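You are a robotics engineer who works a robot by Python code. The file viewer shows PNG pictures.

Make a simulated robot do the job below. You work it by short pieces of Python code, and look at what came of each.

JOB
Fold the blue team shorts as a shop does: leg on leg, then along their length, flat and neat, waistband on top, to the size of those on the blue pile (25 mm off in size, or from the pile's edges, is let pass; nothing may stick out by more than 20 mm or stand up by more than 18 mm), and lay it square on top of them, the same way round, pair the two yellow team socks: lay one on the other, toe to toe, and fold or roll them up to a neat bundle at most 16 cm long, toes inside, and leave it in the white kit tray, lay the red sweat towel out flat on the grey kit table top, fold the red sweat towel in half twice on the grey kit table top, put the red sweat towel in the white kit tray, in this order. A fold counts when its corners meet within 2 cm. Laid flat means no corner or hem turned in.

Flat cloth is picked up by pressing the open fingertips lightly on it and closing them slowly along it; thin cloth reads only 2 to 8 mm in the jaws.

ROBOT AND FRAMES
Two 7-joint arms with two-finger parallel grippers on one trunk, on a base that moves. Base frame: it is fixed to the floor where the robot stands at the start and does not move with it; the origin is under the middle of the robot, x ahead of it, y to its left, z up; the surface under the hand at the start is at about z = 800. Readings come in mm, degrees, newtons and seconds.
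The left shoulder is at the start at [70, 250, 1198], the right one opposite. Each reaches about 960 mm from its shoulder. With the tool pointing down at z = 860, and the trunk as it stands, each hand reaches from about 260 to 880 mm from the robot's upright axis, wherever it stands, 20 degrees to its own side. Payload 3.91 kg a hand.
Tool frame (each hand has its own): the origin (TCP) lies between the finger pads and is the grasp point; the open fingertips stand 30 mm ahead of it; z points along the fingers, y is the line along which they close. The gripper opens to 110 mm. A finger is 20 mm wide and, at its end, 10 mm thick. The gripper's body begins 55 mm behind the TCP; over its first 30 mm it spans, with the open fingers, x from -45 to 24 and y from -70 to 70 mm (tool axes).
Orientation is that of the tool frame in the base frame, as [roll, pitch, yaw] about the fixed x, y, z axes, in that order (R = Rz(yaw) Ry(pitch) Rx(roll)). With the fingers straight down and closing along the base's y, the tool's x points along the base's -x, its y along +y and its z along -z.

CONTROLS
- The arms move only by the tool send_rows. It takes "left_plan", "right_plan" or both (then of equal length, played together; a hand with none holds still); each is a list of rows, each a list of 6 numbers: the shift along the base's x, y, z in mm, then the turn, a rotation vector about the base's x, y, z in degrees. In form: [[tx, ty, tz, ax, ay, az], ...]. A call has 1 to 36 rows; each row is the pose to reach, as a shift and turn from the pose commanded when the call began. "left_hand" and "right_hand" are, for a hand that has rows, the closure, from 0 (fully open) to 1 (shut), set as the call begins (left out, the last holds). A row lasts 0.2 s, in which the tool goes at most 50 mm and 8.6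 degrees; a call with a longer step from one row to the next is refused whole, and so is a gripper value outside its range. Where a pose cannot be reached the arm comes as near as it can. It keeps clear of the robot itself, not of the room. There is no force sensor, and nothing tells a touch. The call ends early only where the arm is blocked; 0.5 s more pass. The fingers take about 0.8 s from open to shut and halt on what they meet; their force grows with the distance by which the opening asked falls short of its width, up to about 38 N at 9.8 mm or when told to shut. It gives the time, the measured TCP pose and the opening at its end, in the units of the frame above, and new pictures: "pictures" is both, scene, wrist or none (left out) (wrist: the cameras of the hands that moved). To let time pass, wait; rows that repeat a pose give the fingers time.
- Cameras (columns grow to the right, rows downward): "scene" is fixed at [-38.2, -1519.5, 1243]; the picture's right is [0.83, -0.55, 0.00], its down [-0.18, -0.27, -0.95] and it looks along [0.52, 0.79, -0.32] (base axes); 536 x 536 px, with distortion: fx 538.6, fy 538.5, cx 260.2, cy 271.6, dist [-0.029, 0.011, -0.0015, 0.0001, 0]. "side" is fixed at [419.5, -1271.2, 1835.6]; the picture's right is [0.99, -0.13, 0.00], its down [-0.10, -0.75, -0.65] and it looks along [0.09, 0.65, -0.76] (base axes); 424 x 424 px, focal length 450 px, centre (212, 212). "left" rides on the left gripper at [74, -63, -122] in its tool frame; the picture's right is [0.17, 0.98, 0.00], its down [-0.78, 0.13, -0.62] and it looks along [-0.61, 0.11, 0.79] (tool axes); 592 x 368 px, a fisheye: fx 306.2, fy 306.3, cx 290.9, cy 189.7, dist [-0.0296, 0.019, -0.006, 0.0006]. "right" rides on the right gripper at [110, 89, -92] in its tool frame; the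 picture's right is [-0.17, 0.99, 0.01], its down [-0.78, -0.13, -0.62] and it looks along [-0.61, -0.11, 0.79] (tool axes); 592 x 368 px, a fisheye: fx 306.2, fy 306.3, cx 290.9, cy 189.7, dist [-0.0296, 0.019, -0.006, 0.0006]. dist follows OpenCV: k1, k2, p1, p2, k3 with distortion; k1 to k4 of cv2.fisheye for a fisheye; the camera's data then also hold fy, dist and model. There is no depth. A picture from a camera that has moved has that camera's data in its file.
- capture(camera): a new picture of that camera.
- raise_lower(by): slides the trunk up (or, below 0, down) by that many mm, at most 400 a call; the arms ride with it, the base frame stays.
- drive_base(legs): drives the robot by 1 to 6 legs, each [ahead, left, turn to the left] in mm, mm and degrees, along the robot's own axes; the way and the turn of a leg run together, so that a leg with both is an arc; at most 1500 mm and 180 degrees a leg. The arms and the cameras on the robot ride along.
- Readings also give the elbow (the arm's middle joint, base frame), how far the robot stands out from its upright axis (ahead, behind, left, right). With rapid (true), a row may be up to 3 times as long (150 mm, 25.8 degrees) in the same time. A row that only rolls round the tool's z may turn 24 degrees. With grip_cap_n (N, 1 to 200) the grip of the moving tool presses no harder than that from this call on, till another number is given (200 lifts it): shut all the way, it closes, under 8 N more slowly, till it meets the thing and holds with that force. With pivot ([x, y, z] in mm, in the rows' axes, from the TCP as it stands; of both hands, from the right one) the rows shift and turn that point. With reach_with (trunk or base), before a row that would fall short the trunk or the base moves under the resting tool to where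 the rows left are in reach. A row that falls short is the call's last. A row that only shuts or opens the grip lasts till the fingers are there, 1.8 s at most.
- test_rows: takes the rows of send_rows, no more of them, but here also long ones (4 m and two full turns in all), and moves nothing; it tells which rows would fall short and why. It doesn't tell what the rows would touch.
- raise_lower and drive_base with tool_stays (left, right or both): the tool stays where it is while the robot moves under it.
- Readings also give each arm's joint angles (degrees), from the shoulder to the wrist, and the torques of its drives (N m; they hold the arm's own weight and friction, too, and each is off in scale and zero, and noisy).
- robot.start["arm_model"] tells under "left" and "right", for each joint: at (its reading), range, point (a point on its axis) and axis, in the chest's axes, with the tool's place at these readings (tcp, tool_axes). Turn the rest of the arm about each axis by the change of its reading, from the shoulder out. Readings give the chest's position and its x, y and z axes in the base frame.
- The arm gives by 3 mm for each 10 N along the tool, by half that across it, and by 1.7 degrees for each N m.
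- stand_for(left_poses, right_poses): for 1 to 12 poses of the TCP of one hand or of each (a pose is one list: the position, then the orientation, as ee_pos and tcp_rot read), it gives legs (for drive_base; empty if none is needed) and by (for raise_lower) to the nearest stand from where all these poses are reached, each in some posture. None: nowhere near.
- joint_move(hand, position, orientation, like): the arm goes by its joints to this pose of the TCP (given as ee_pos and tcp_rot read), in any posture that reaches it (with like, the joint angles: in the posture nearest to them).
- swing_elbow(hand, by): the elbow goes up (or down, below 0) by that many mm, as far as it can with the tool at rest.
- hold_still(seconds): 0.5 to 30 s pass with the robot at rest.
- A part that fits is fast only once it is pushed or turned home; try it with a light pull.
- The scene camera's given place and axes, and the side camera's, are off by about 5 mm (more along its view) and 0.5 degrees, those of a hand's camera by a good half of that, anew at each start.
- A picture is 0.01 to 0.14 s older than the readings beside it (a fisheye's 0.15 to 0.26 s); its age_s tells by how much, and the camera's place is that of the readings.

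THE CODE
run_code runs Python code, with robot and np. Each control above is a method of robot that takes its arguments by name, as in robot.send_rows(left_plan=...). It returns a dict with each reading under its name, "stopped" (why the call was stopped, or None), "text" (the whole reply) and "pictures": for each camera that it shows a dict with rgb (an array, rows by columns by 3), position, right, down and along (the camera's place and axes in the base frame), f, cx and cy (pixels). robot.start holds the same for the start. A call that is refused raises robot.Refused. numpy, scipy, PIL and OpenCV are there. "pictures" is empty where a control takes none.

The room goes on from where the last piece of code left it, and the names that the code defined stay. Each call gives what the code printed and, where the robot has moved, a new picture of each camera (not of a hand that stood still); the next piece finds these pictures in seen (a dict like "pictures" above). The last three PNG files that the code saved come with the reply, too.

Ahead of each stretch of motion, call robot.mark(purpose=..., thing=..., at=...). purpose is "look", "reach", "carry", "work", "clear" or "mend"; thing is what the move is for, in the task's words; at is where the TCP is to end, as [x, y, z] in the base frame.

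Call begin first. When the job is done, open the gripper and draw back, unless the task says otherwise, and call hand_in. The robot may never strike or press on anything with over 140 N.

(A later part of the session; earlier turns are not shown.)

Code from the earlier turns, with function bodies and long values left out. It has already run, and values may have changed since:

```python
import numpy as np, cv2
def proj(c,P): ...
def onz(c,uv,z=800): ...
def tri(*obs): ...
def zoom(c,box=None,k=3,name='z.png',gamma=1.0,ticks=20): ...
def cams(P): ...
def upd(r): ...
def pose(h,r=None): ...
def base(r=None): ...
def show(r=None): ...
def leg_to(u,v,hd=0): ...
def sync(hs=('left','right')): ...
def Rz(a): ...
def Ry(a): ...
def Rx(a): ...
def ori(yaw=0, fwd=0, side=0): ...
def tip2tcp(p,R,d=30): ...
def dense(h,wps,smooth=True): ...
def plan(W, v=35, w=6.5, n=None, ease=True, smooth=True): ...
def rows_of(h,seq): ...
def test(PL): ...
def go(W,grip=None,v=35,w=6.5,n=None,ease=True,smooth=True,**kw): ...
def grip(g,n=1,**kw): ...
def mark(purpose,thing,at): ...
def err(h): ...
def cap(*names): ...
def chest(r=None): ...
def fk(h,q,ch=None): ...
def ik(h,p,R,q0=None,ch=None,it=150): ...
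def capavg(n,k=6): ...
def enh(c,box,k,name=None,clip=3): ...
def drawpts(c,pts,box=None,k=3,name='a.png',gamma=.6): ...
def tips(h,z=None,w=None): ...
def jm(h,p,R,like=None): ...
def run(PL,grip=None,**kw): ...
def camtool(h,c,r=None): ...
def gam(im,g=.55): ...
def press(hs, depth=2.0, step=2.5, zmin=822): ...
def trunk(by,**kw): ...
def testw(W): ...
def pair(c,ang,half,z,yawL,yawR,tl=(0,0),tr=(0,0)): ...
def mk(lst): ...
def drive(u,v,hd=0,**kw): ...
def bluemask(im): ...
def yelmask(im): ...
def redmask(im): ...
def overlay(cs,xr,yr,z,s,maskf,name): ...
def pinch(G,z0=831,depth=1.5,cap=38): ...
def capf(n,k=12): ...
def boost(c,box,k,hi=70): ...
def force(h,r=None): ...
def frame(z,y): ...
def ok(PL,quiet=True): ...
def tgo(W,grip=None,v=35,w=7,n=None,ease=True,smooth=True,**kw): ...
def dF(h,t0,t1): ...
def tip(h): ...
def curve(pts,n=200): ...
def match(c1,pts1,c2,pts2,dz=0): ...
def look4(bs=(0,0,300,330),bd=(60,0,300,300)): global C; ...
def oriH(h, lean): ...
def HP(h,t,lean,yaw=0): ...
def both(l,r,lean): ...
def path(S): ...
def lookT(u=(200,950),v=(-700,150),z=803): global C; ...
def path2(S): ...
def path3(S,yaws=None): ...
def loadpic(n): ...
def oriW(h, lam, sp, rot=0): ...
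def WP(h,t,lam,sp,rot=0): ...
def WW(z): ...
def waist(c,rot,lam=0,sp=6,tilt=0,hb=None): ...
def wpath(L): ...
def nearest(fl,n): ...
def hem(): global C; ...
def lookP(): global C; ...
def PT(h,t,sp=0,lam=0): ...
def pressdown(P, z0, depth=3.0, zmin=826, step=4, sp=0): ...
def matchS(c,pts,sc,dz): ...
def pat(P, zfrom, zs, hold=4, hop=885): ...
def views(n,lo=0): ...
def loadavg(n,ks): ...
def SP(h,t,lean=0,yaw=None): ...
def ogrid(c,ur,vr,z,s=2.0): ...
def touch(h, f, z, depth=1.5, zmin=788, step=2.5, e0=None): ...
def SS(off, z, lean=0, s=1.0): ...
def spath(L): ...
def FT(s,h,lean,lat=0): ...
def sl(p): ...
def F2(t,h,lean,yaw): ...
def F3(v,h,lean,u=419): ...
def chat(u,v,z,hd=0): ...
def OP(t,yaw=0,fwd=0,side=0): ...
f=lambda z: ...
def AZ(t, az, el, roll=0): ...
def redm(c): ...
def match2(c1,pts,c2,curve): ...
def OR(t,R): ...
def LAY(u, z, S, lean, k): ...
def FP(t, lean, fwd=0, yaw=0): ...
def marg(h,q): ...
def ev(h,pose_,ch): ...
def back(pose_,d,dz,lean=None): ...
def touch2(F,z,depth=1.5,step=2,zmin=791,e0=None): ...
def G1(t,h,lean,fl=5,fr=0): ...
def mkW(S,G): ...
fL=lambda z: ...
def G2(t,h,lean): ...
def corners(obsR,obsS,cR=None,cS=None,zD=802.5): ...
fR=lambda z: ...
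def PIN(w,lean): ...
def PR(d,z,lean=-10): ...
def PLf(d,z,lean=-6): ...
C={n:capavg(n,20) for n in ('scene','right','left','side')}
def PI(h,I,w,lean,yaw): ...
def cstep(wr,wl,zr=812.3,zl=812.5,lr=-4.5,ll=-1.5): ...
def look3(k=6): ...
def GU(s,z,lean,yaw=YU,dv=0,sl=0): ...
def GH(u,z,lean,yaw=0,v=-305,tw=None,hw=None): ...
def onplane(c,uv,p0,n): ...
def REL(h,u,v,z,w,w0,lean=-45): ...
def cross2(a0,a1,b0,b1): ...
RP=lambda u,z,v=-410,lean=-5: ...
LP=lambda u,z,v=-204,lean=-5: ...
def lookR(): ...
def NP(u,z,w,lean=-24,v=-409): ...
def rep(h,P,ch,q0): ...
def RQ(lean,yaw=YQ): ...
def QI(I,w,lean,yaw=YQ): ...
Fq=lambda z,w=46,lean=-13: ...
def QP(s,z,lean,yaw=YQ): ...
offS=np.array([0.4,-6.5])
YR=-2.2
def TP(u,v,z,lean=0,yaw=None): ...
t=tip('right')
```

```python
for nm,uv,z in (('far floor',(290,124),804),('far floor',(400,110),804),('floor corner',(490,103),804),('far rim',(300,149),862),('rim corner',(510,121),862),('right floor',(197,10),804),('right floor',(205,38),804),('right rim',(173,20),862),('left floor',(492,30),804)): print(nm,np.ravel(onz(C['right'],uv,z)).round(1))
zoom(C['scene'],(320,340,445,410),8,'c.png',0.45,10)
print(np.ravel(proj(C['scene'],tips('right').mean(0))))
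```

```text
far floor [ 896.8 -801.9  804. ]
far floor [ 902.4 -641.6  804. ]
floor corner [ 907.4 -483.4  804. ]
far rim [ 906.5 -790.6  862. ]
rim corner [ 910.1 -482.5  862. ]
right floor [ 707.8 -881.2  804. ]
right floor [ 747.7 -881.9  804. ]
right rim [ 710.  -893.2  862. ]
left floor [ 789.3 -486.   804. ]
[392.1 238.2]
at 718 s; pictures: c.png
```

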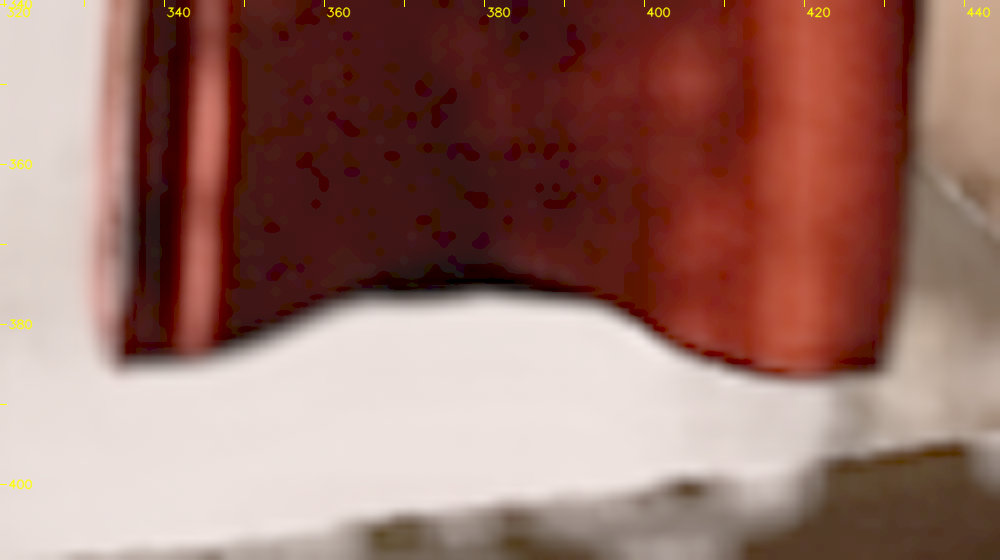

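```python
YR=-3.8
mark('carry','red sweat towel',[808,-760,1012])
tgo({'right':[TP(807,-820,1044),TP(806,-811,1031),TP(806,-794,1020),TP(807,-775,1002),TP(808,-757,980)]},v=10)
show()
C['right']=capavg('right',8); C['side']=capavg('side',6); C['scene']=capavg('scene',8)
zoom(C['right'],(60,0,360,250),4,'a.png',0.55,20)
zoom(C['scene'],(290,240,460,420),6,'c.png',0.5,20)
```

```text
t 721.0 stopped None base [  27.6 -552.5    0. ] chest z 1257.2
  left p [ 455.2 -175.7 1018.6] z [0.03, 0.0, -1.0] y [1.0, 0.0, 0.03] w 0.0 q [75.0, 80.0, -82.0, 128.0, 82.0, -85.0, -41.0] elb [185.0, 85.0, 1238.0]
  right p [ 807.8 -755.9 1010. ] z [-0.0, -0.0, -1.0] y [0.07, 1.0, -0.0] w 14.0 q [82.0, 22.0, -82.0, 53.0, 81.0, -90.0, 35.0] elb [477.0, -932.0, 1208.0]
at 721 s; pictures: scene, right, side, a.png, c.png
```

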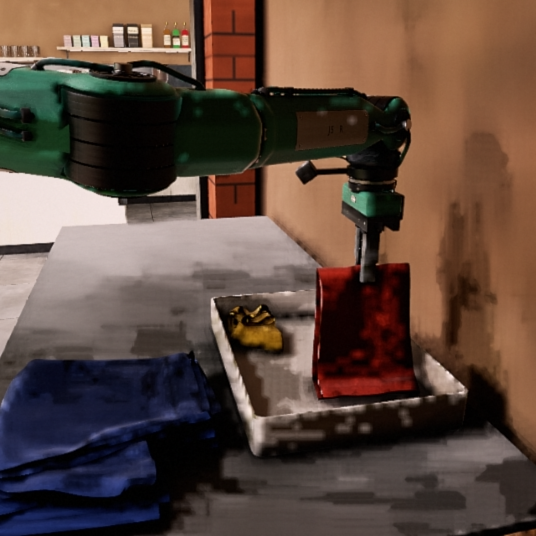

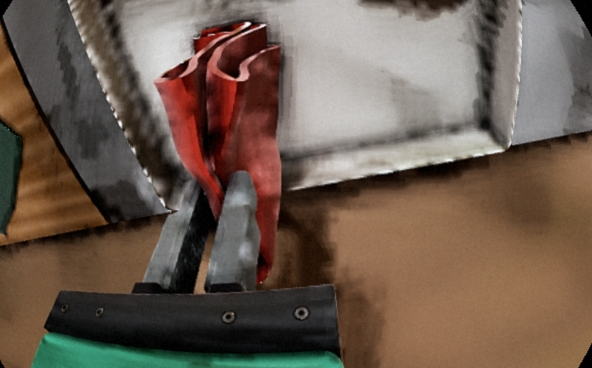

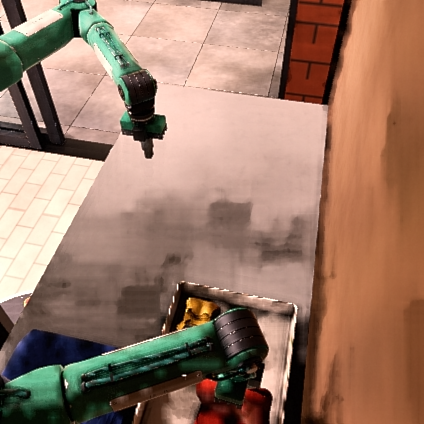

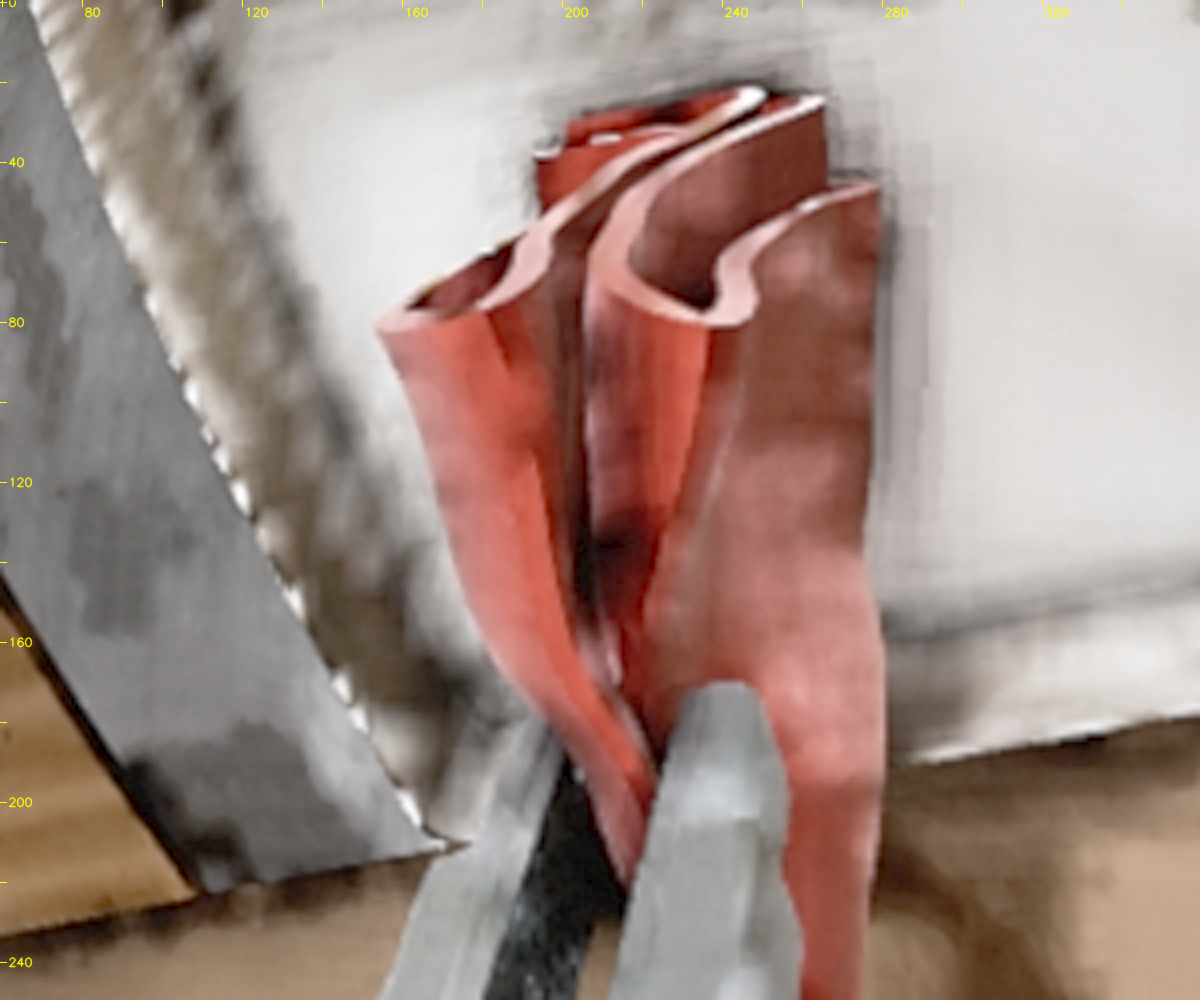

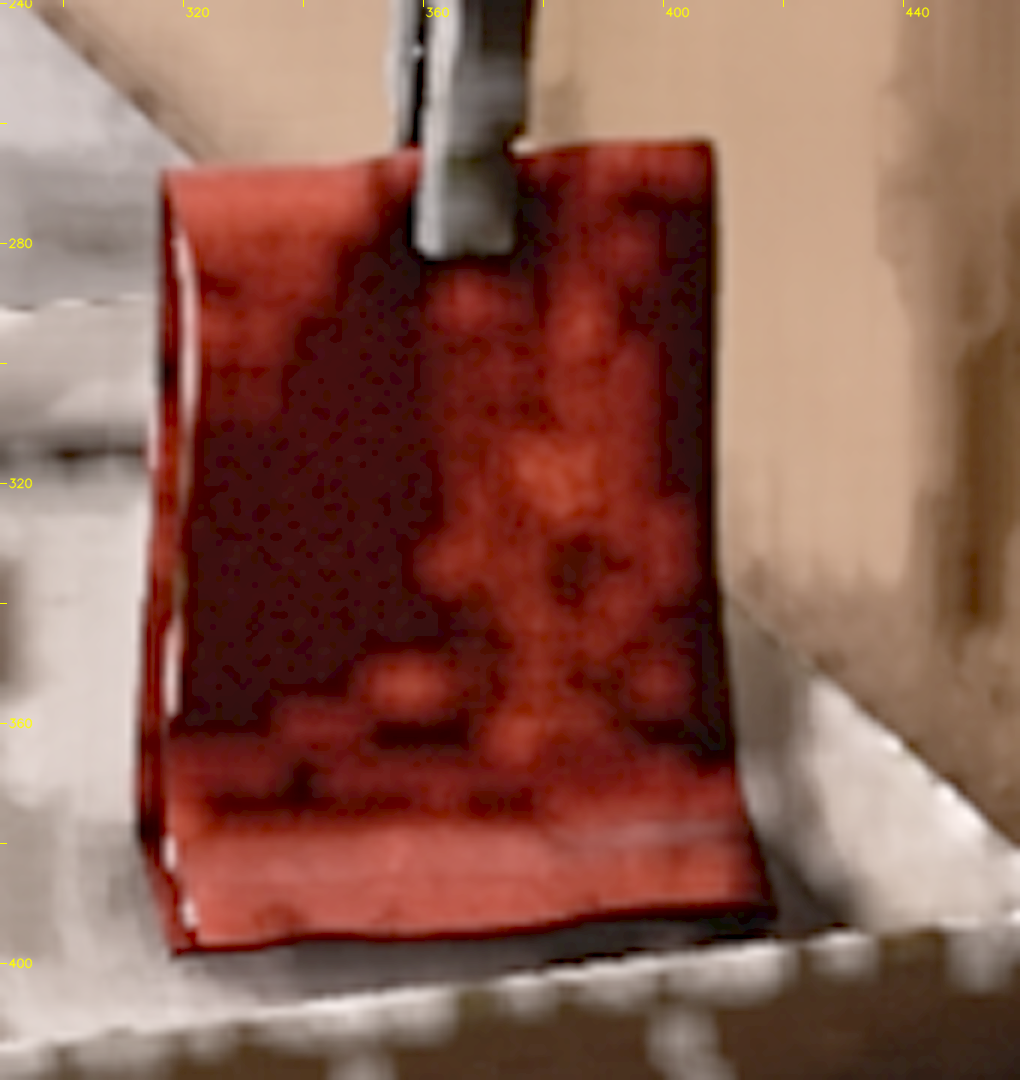

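```python
for nm,uv,zs in (('C',(193,38),(815,822)),('B',(202,30),(811,817)),('Bbend',(250,23),(825,840,855)),('Abend',(265,25),(820,835,850)),('Dbend',(279,46),(812,827,842))):
    print(nm,[np.ravel(onz(C['right'],uv,z)).round(1).tolist() for z in zs])
print(tri((C['right'],(193,38)),(C['scene'],(322,397+3))),tri((C['right'],(202,30)),(C['scene'],(318.5,398.5+3))))
print(np.ravel(proj(C['scene'],tips('right')[[0,2]].mean(0))),C['right']['position'])
C['right']=capavg('right',14);C['scene']=capavg('scene',14)
zoom(C['right'],(180,5,295,85),9,'a.png',0.5,10)
zoom(C['scene'],(305,365,425,415),9,'c.png',0.4,10)
```

```text
C [[733.3, -799.1, 815.0], [732.8, -796.7, 822.0]]
B [[728.7, -788.8, 811.0], [728.4, -786.9, 817.0]]
Bbend [[735.8, -738.4, 825.0], [734.6, -736.2, 840.0], [733.4, -733.9, 855.0]]
Abend [[742.0, -726.1, 820.0], [740.6, -724.5, 835.0], [739.1, -722.8, 850.0]]
Dbend [[767.5, -719.2, 812.0], [764.8, -718.0, 827.0], [762.1, -716.8, 842.0]]
(array([ 733.2, -798.5,  816.8]), [0.0, 0.0]) (array([ 730. , -789.7,  809.2]), [1.2, 1.2])
[366.8 282.1] [ 712.6 -694.2 1117.4]
at 721 s; pictures: a.png, c.png
```

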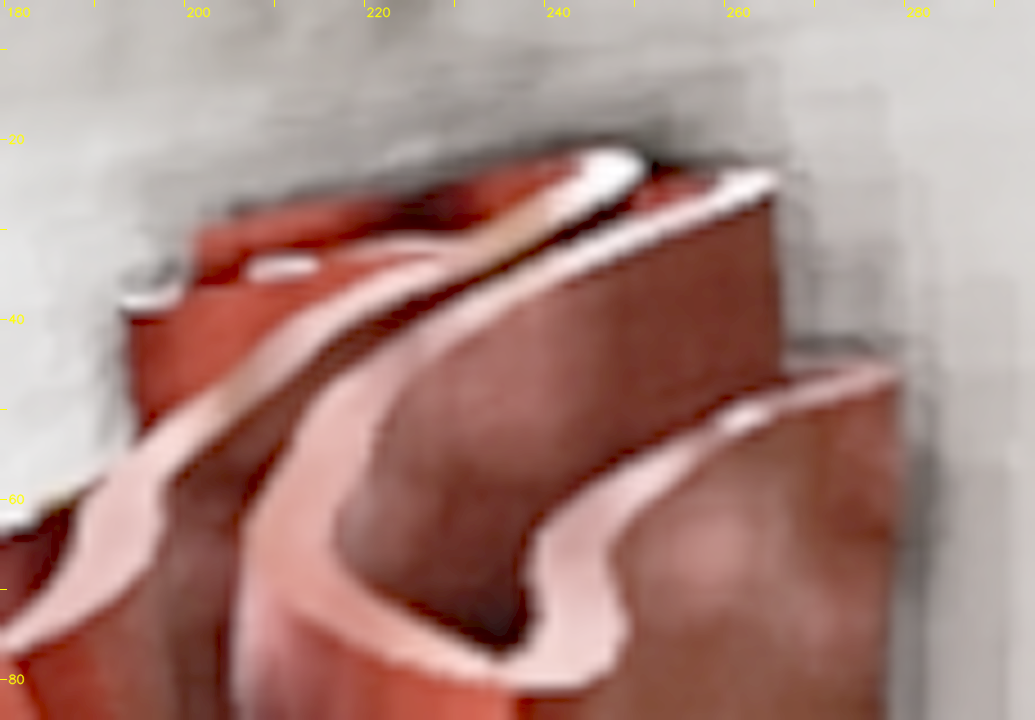

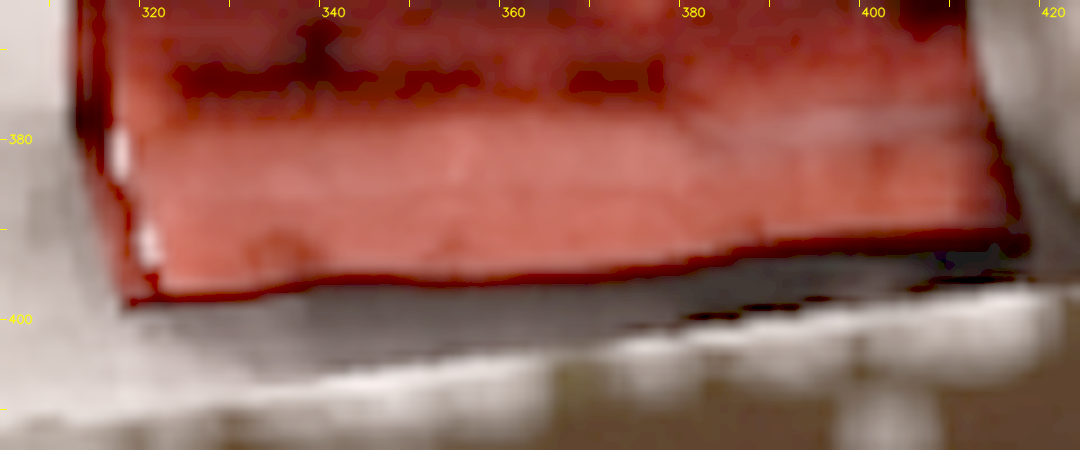

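```python
mark('mend','red sweat towel',[806,-752,1028])
W={'right':[TP(800,-790,1018),TP(770,-815,1042),TP(730,-822,1040),TP(732,-820,1029),TP(748,-810,1023),TP(772,-795,1017),TP(792,-778,1009),TP(806,-756,996)]}
tgo(W,v=11)
show()
C['right']=capavg('right',12); C['scene']=capavg('scene',10)
zoom(C['right'],(150,0,320,130),6,'a.png',0.5,10)
zoom(C['scene'],(290,240,460,420),6,'c.png',0.5,20)
```

```text
t 726.5 stopped None base [  27.6 -552.5    0. ] chest z 1256.6
  left p [ 455.2 -176.  1018.6] z [0.03, 0.0, -1.0] y [1.0, 0.0, 0.03] w 0.0 q [75.0, 80.0, -82.0, 128.0, 82.0, -85.0, -41.0] elb [186.0, 86.0, 1237.0]
  right p [ 806. -755. 1027.] z [-0.0, -0.0, -1.0] y [0.07, 1.0, -0.0] w 14.0 q [83.0, 22.0, -82.0, 54.0, 81.0, -91.0, 36.0] elb [477.0, -935.0, 1216.0]
at 727 s; pictures: scene, right, side, a.png, c.png
```

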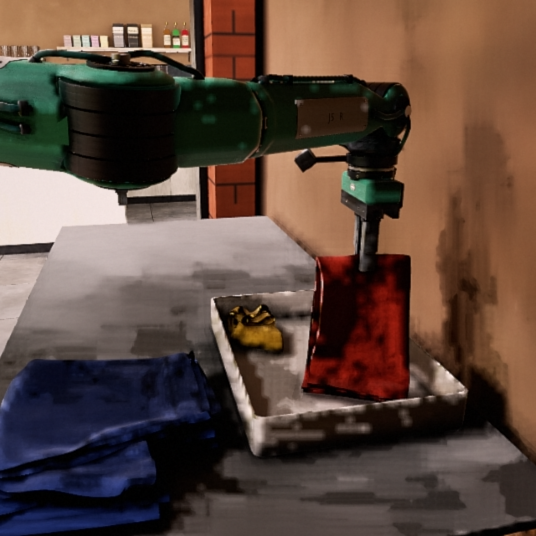

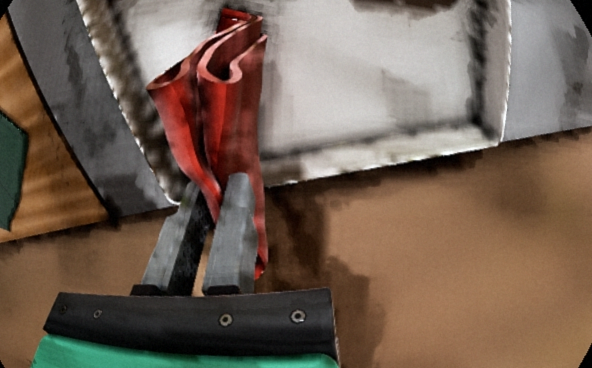

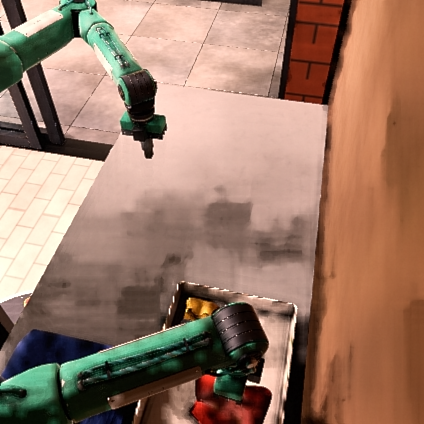

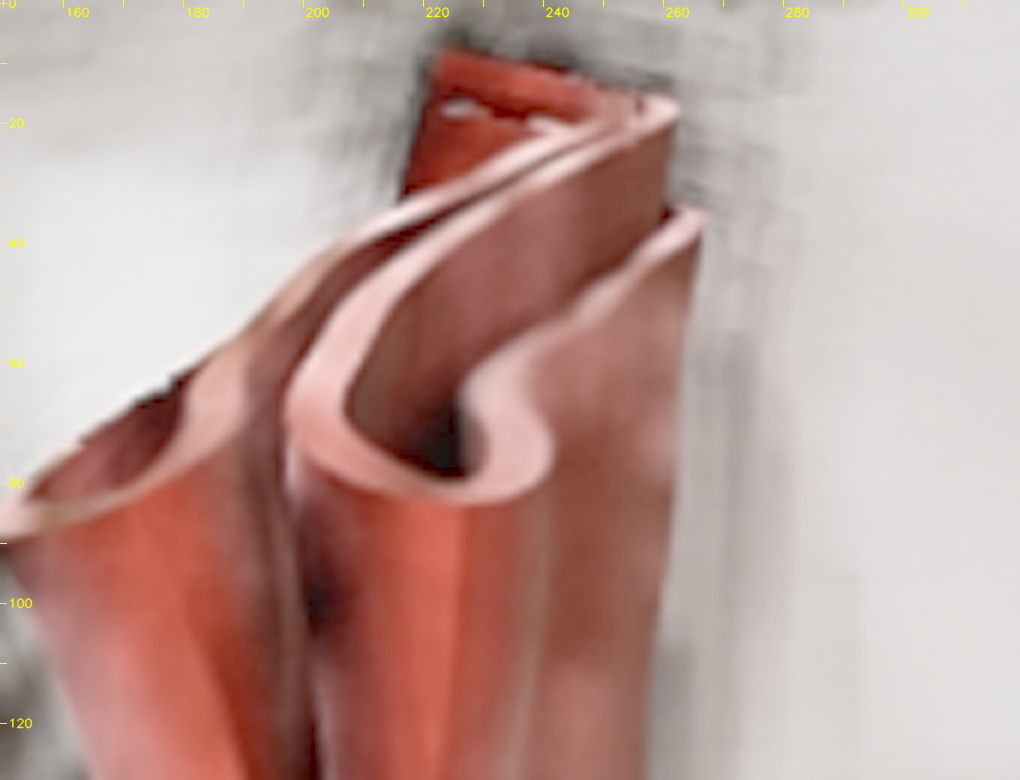

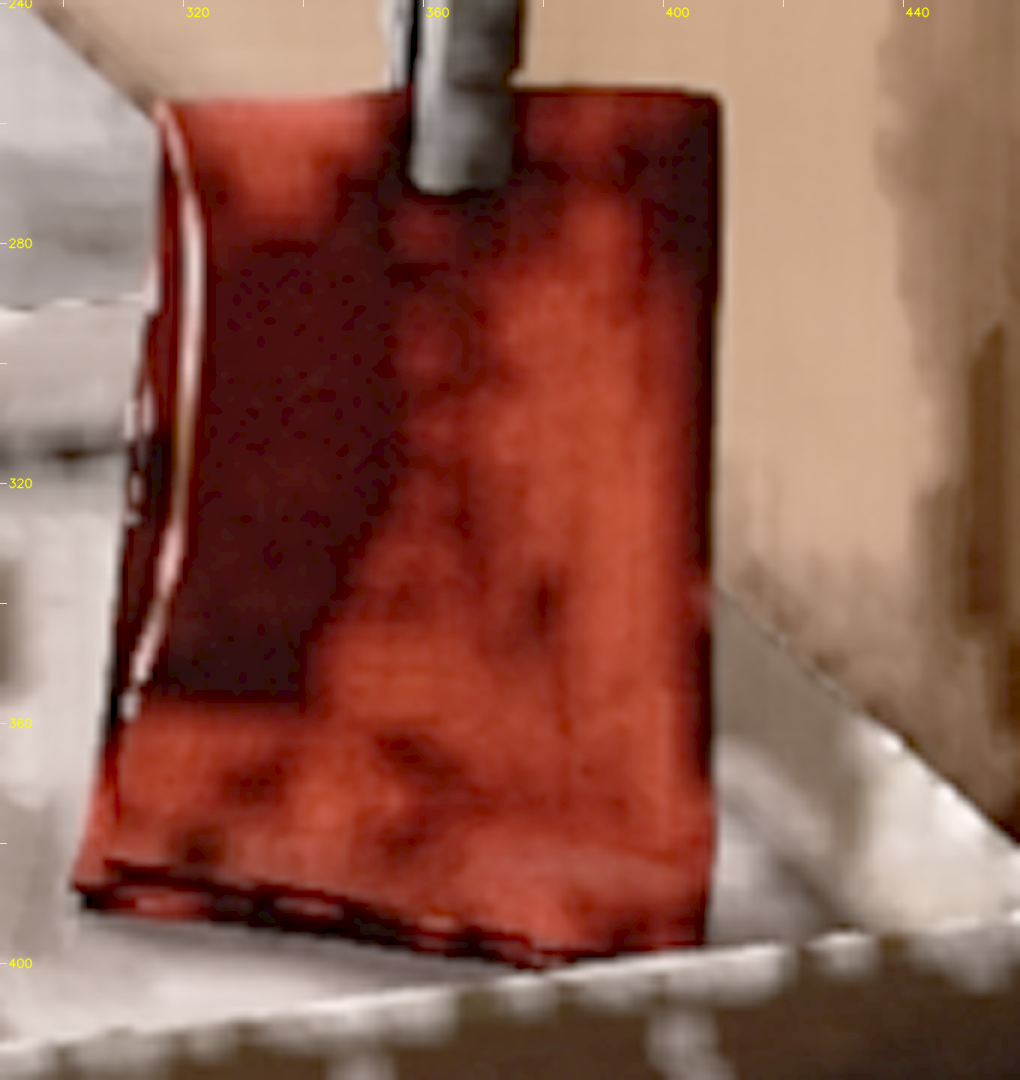

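```python
C['scene']=capavg('scene',24); C['side']=capavg('side',12)
zoom(C['scene'],(295,365,415,410),9,'c.png',0.45,10)
zoom(C['scene'],(297,372,347,400),20,'a.png',0.4,5)
zoom(C['side'],(170,365,285,424),9,'b.png',0.6,10)
for nm,uv,zs in (('C',(221,17),(818,825)),('B',(223,7),(813,820)),('Abend',(262,17),(820,835,850)),('Dbend',(266,35),(812,827,842))):
    print(nm,[np.ravel(onz(C['right'],uv,z)).round(1).tolist() for z in zs])
```

```text
C [[720.0, -766.7, 818.0], [719.8, -765.0, 825.0]]
B [[710.4, -762.7, 813.0], [710.4, -761.2, 820.0]]
Abend [[732.3, -726.8, 820.0], [731.2, -725.1, 835.0], [730.2, -723.5, 850.0]]
Dbend [[752.9, -728.8, 812.0], [750.9, -727.1, 827.0], [748.9, -725.4, 842.0]]
at 727 s; pictures: c.png, a.png, b.png
```

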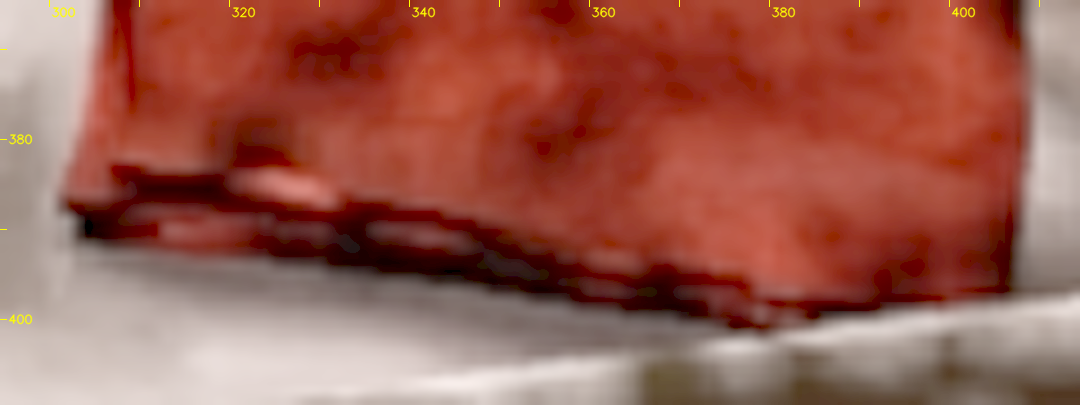

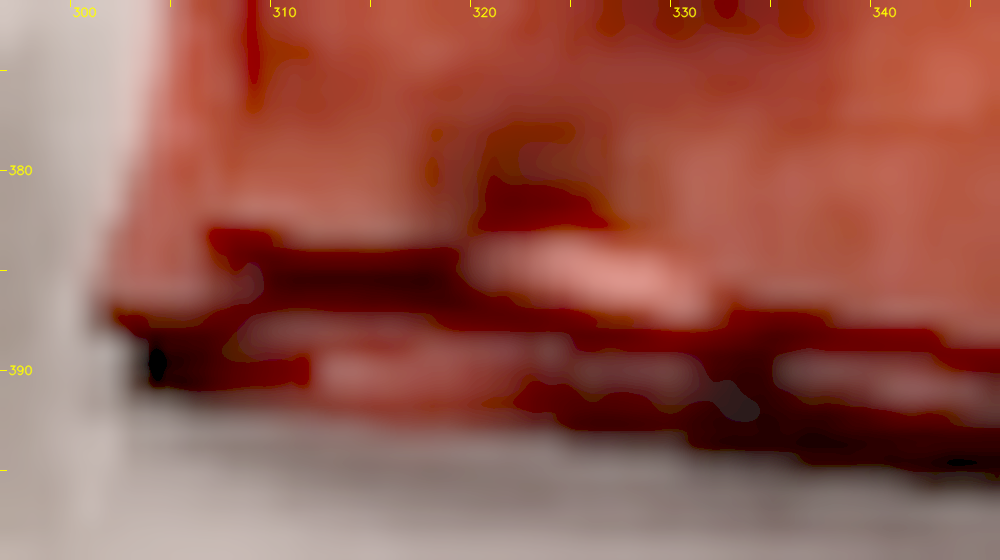

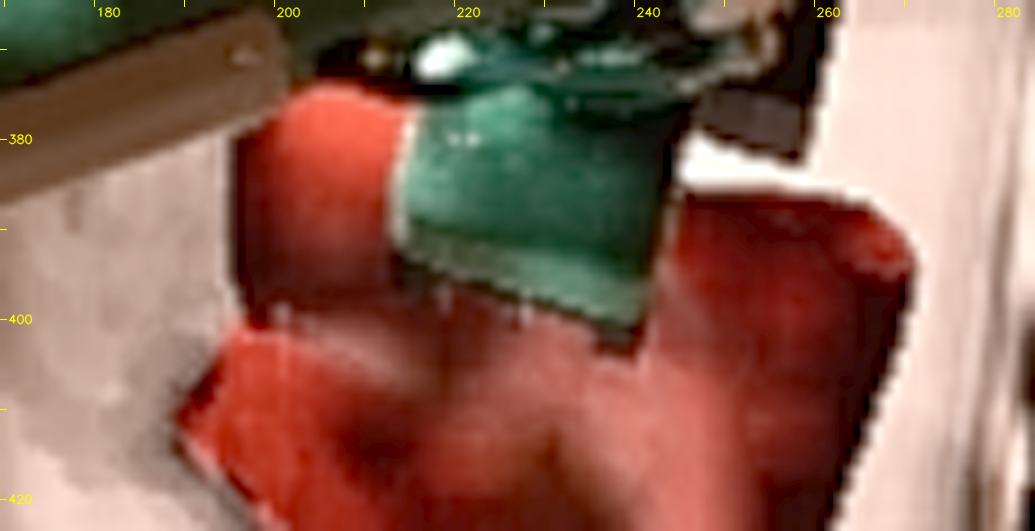

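```python
mark('mend','red sweat towel',[790,-790,1042])
tgo({'right':[TP(798,-775,1006),TP(786,-792,1013)]},v=9)
C['right']=capavg('right',12); C['scene']=capavg('scene',14)
zoom(C['right'],(150,0,320,130),6,'a.png',0.5,10)
zoom(C['scene'],(280,330,430,420),7,'c.png',0.45,10)
print(tip('right'))
```

```text
[ 786. -792. 1013.]
at 730 s; pictures: scene, right, side, a.png, c.png
```

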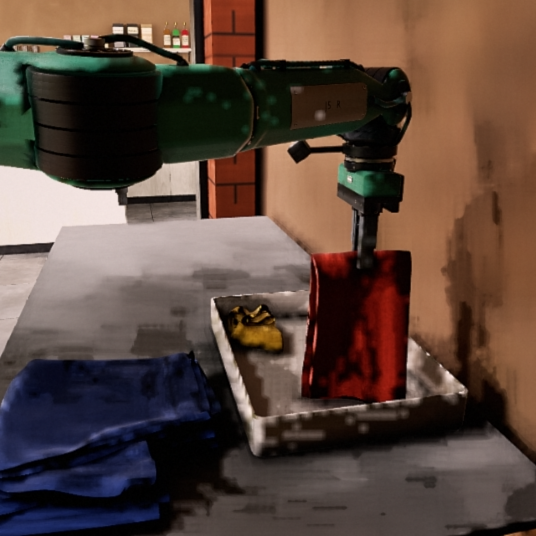

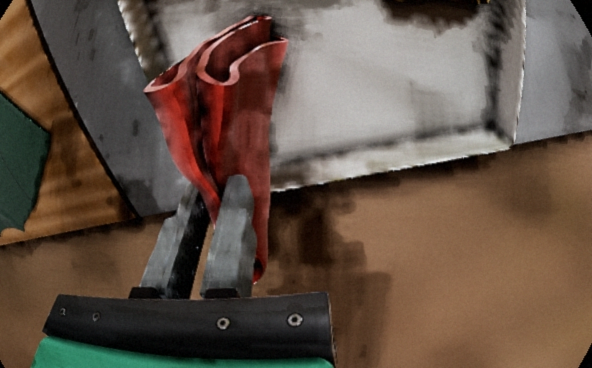

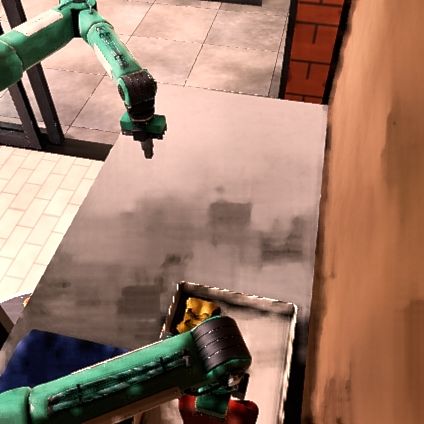

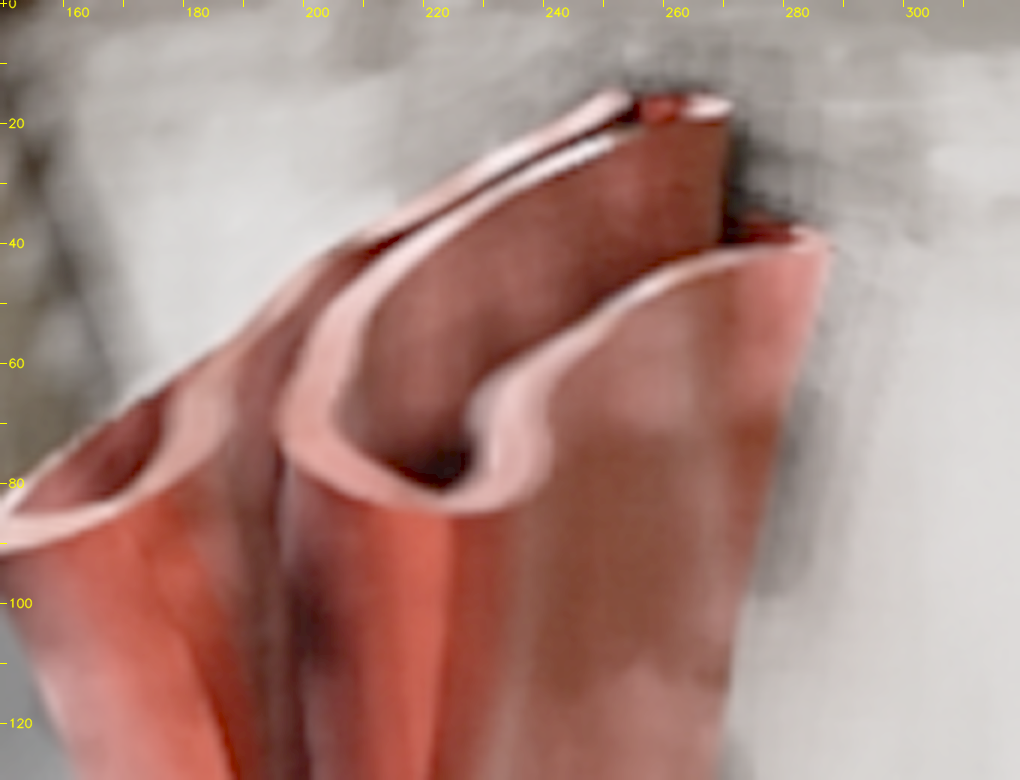

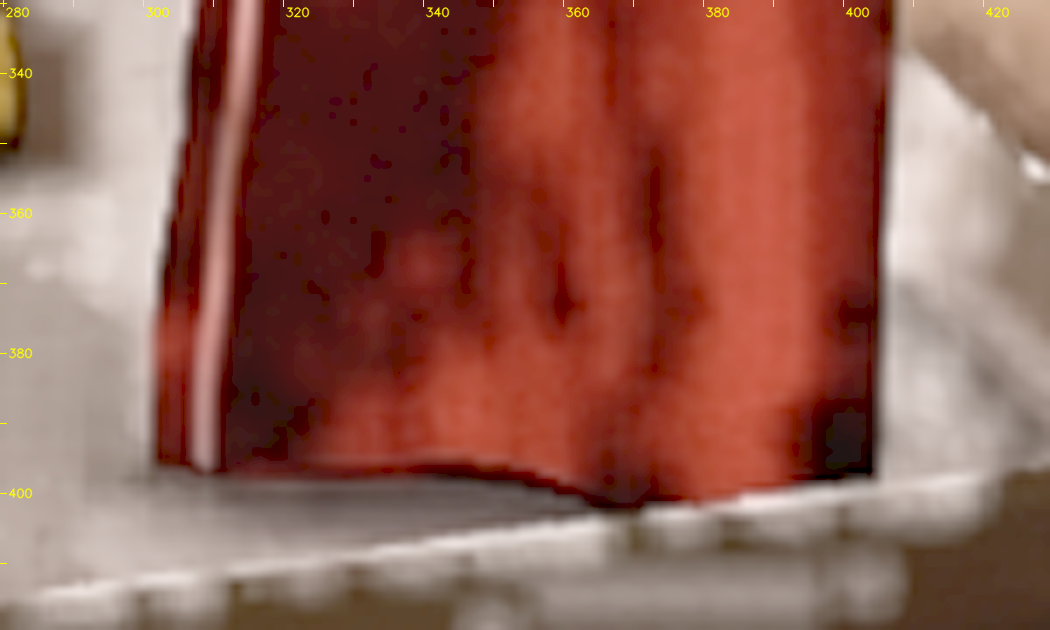

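```python
mark('mend','red sweat towel',[810,-782,1026])
W={'right':[TP(770,-815,1034,0,0),TP(748,-850,1036,0,6),TP(750,-848,1028,0,8),TP(764,-838,1021,0,9),TP(782,-826,1015,0,9),TP(797,-812,1008,0,8),TP(806,-796,1002,0,6),TP(810,-780,994,0,3)]}
tgo(W,v=11)
show()
C['right']=capavg('right',12); C['scene']=capavg('scene',16)
zoom(C['right'],(150,0,320,130),6,'a.png',0.5,10)
zoom(C['scene'],(290,330,440,420),7,'c.png',0.45,10)
```

```text
t 733.6 stopped None base [  27.6 -552.5    0. ] chest z 1256.5
  left p [ 455.2 -176.  1018.6] z [0.03, 0.0, -1.0] y [1.0, 0.0, 0.03] w 0.0 q [75.0, 80.0, -82.0, 128.0, 82.0, -85.0, -41.0] elb [186.0, 86.0, 1237.0]
  right p [ 809.7 -779.2 1025.2] z [-0.0, -0.0, -1.0] y [-0.06, 1.0, -0.0] w 13.3 q [84.0, 24.0, -82.0, 53.0, 82.0, -91.0, 26.0] elb [473.0, -945.0, 1217.0]
at 734 s; pictures: scene, right, side, a.png, c.png
```

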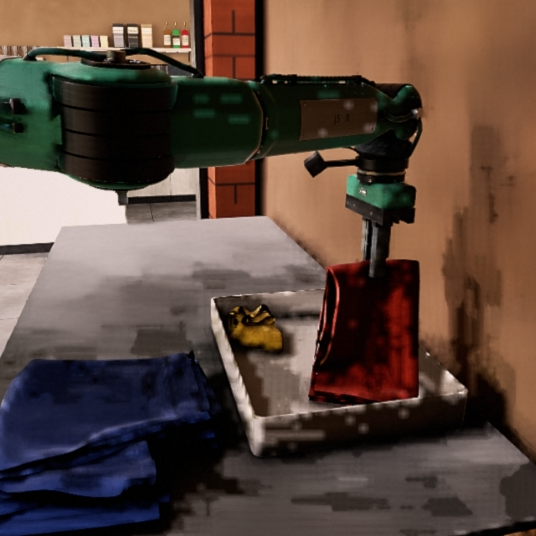

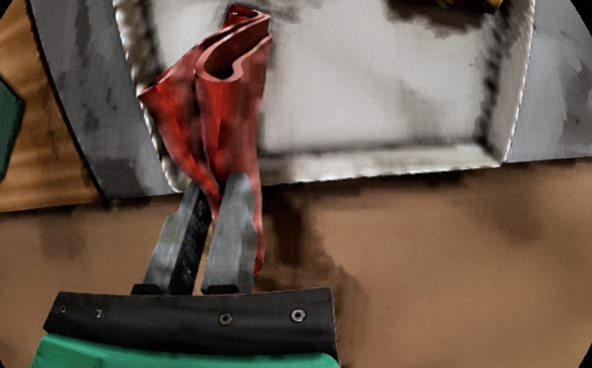

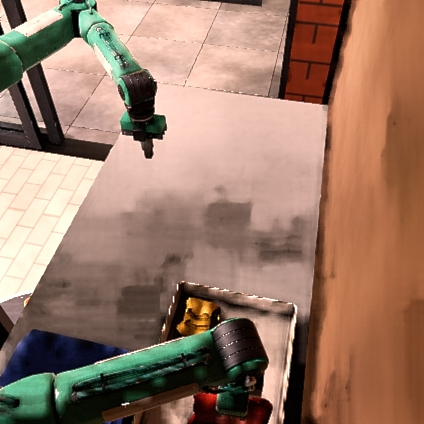

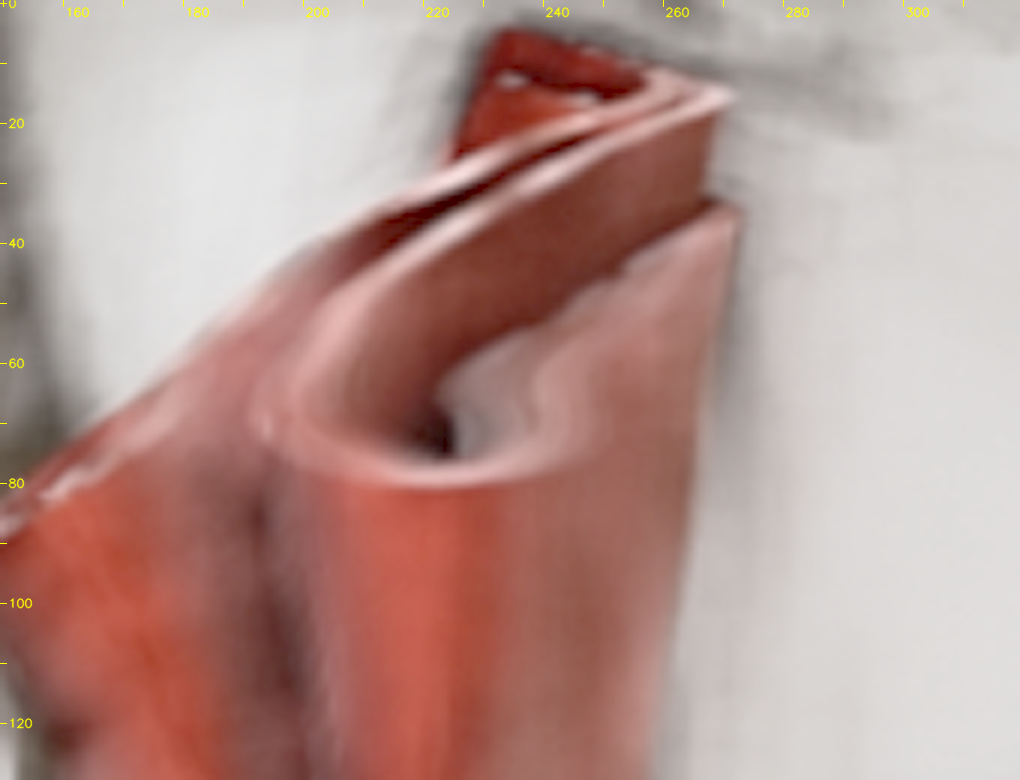

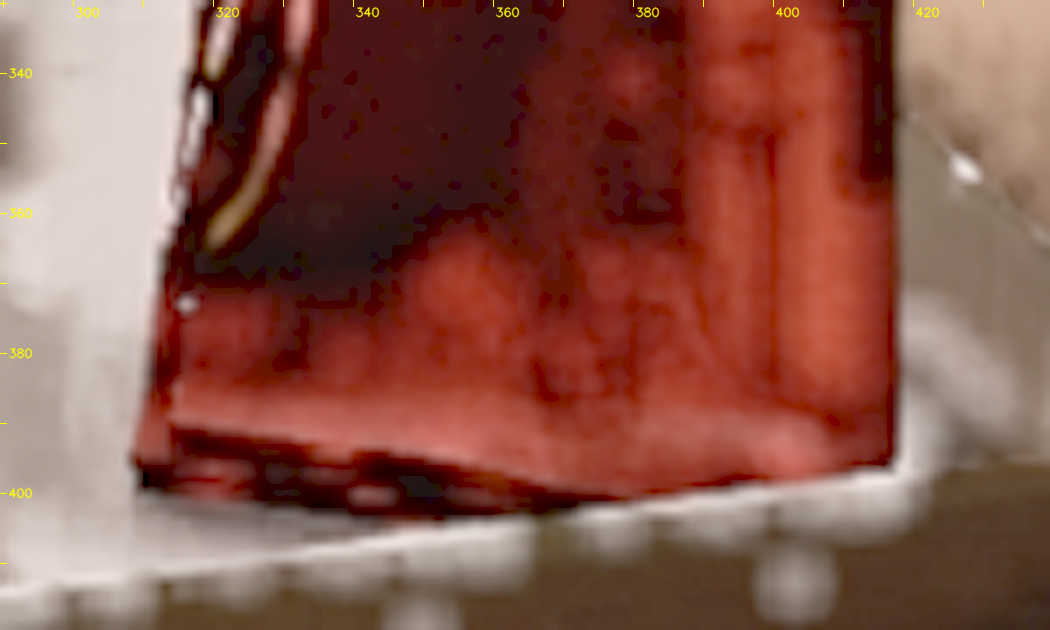

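```python
for nm,uv,z in (('C',(230,12),820),('B',(233,4),815),('Abend',(271,15),830),('Dbend',(273,34),822)): print(nm,np.ravel(onz(C['right'],uv,z)).round(1))
mark('carry','red sweat towel',[818,-650,895])
trunk(-70,tool_stays='right')
W={'right':[TP(812,-752,968,0,4),TP(815,-712,928,-2,1),TP(817,-675,890,-4,-4),TP(818,-652,866,-6,-7)]}
tgo(W,v=14)
show()
C['right']=capavg('right',12); C['scene']=capavg('scene',16); C['side']=capavg('side',8)
zoom(C['right'],None,2,'a.png',0.5,50)
zoom(C['scene'],(220,280,440,420),5,'c.png',0.5,20)
```

```text
C [ 722.  -790.8  820. ]
B [ 714.3 -787.4  815. ]
Abend [ 731.2 -750.5  830. ]
Dbend [ 751.8 -751.7  822. ]
t 739.1 stopped None base [  27.6 -552.5    0. ] chest z 1186.5
  left p [ 455.1 -175.6  948.1] z [0.03, 0.0, -1.0] y [1.0, 0.0, 0.03] w 0.0 q [76.0, 80.0, -82.0, 128.0, 82.0, -85.0, -41.0] elb [186.0, 86.0, 1167.0]
  right p [ 818.3 -647.8  896. ] z [-0.01, -0.1, -0.99] y [0.12, 0.99, -0.1] w 13.3 q [80.0, 4.0, -84.0, 37.0, 76.0, -89.0, 40.0] elb [496.0, -813.0, 1123.0]
at 739 s; pictures: scene, right, left, side, a.png, c.png
```

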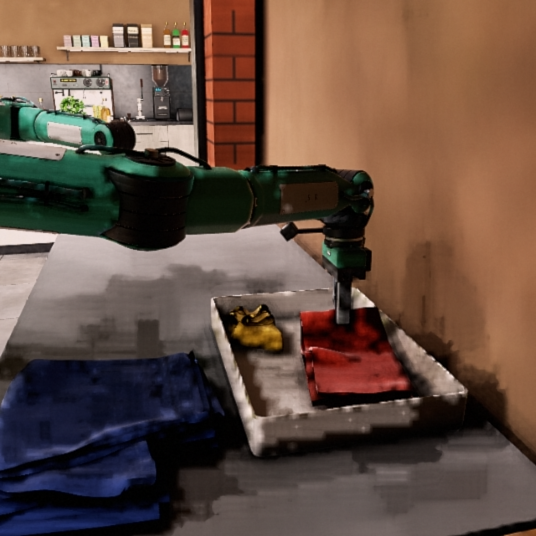

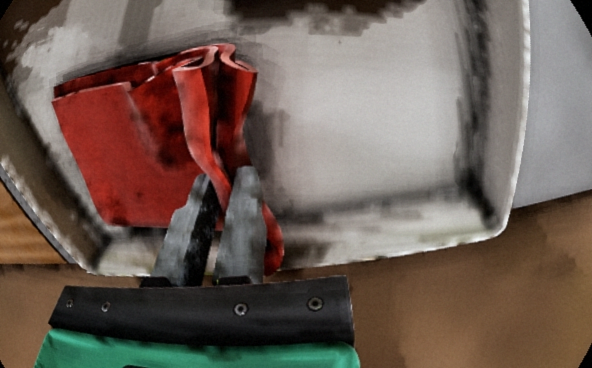

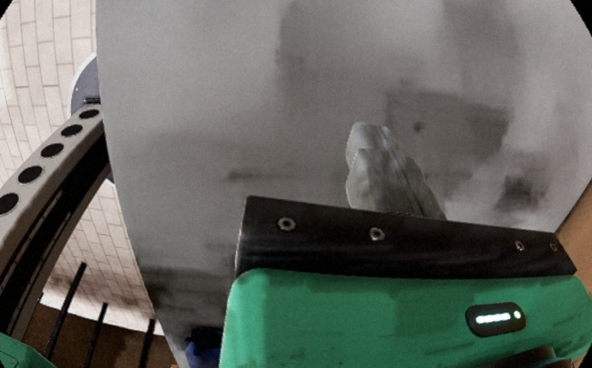

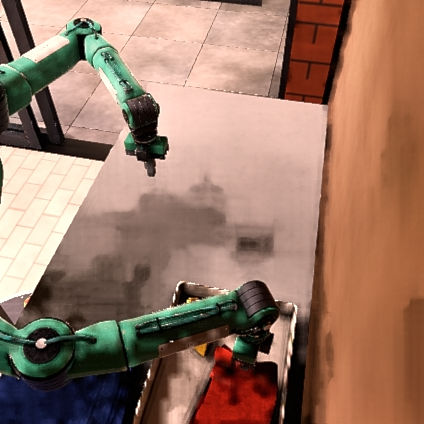

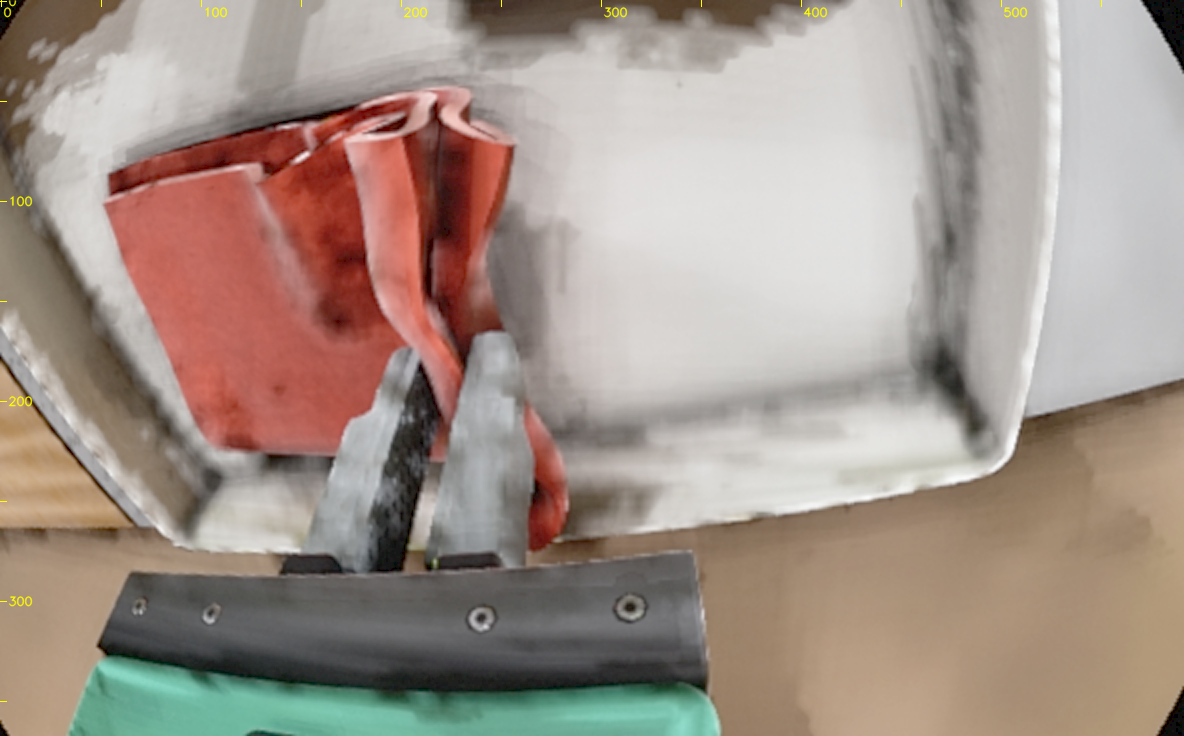

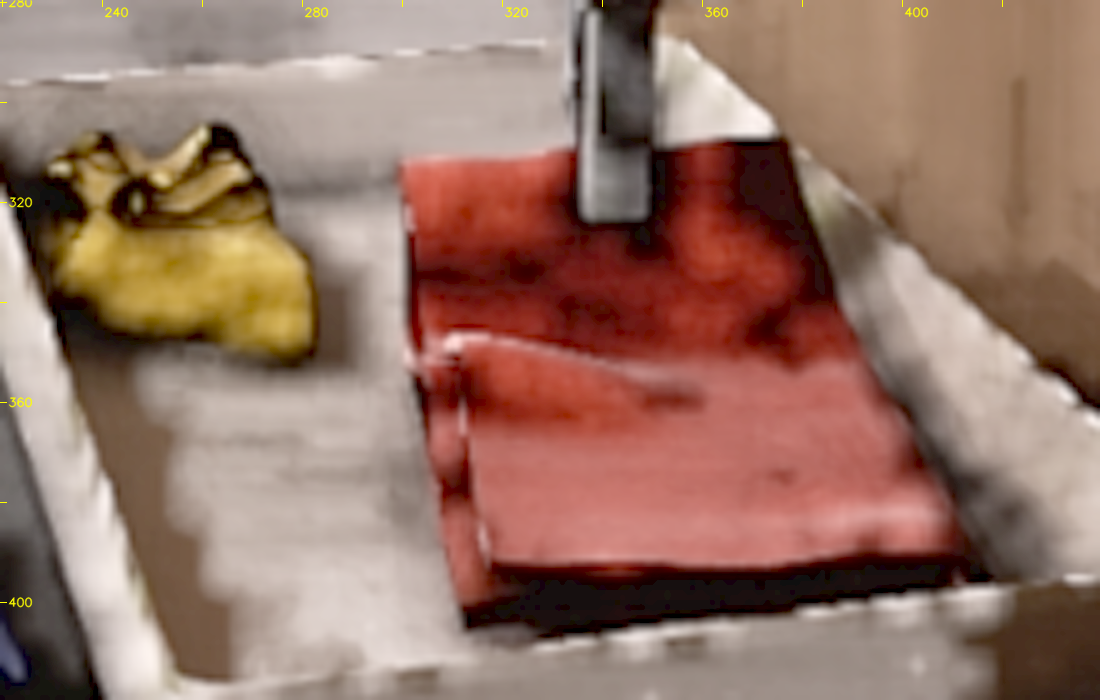

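```python
for nm,uv,z in (('C',(52,101),821),('B',(54,86),815),('far right',(104,222),820),('ridge',(128,83),838),('edge',(175,52),812),('loopU',(173,70),888),('loopL',(257,72),880)): print(nm,np.ravel(onz(C['right'],uv,z)).round(1))
print(tri((C['right'],(52,101)),(C['scene'],(317,392.5+3))),tri((C['right'],(54,86)),(C['scene'],(312,401+3))))
zoom(C['right'],(40,30,270,130),5,'a.png',0.45,10)
zoom(C['scene'],(295,335,420,415),8,'c.png',0.35,10)
```

```text
C [ 724.1 -807.7  821. ]
B [ 713.6 -802.6  815. ]
far right [ 862.4 -847.6  820. ]
ridge [ 743.2 -705.2  838. ]
edge [ 739.7 -678.4  812. ]
loopU [ 742.1 -640.4  888. ]
loopL [ 756.3 -609.8  880. ]
(array([ 724.4, -800.4,  826.6]), [0.1, 0.1]) (array([ 715. , -803. ,  815.2]), [1.5, 1.5])
at 739 s; pictures: a.png, c.png
```

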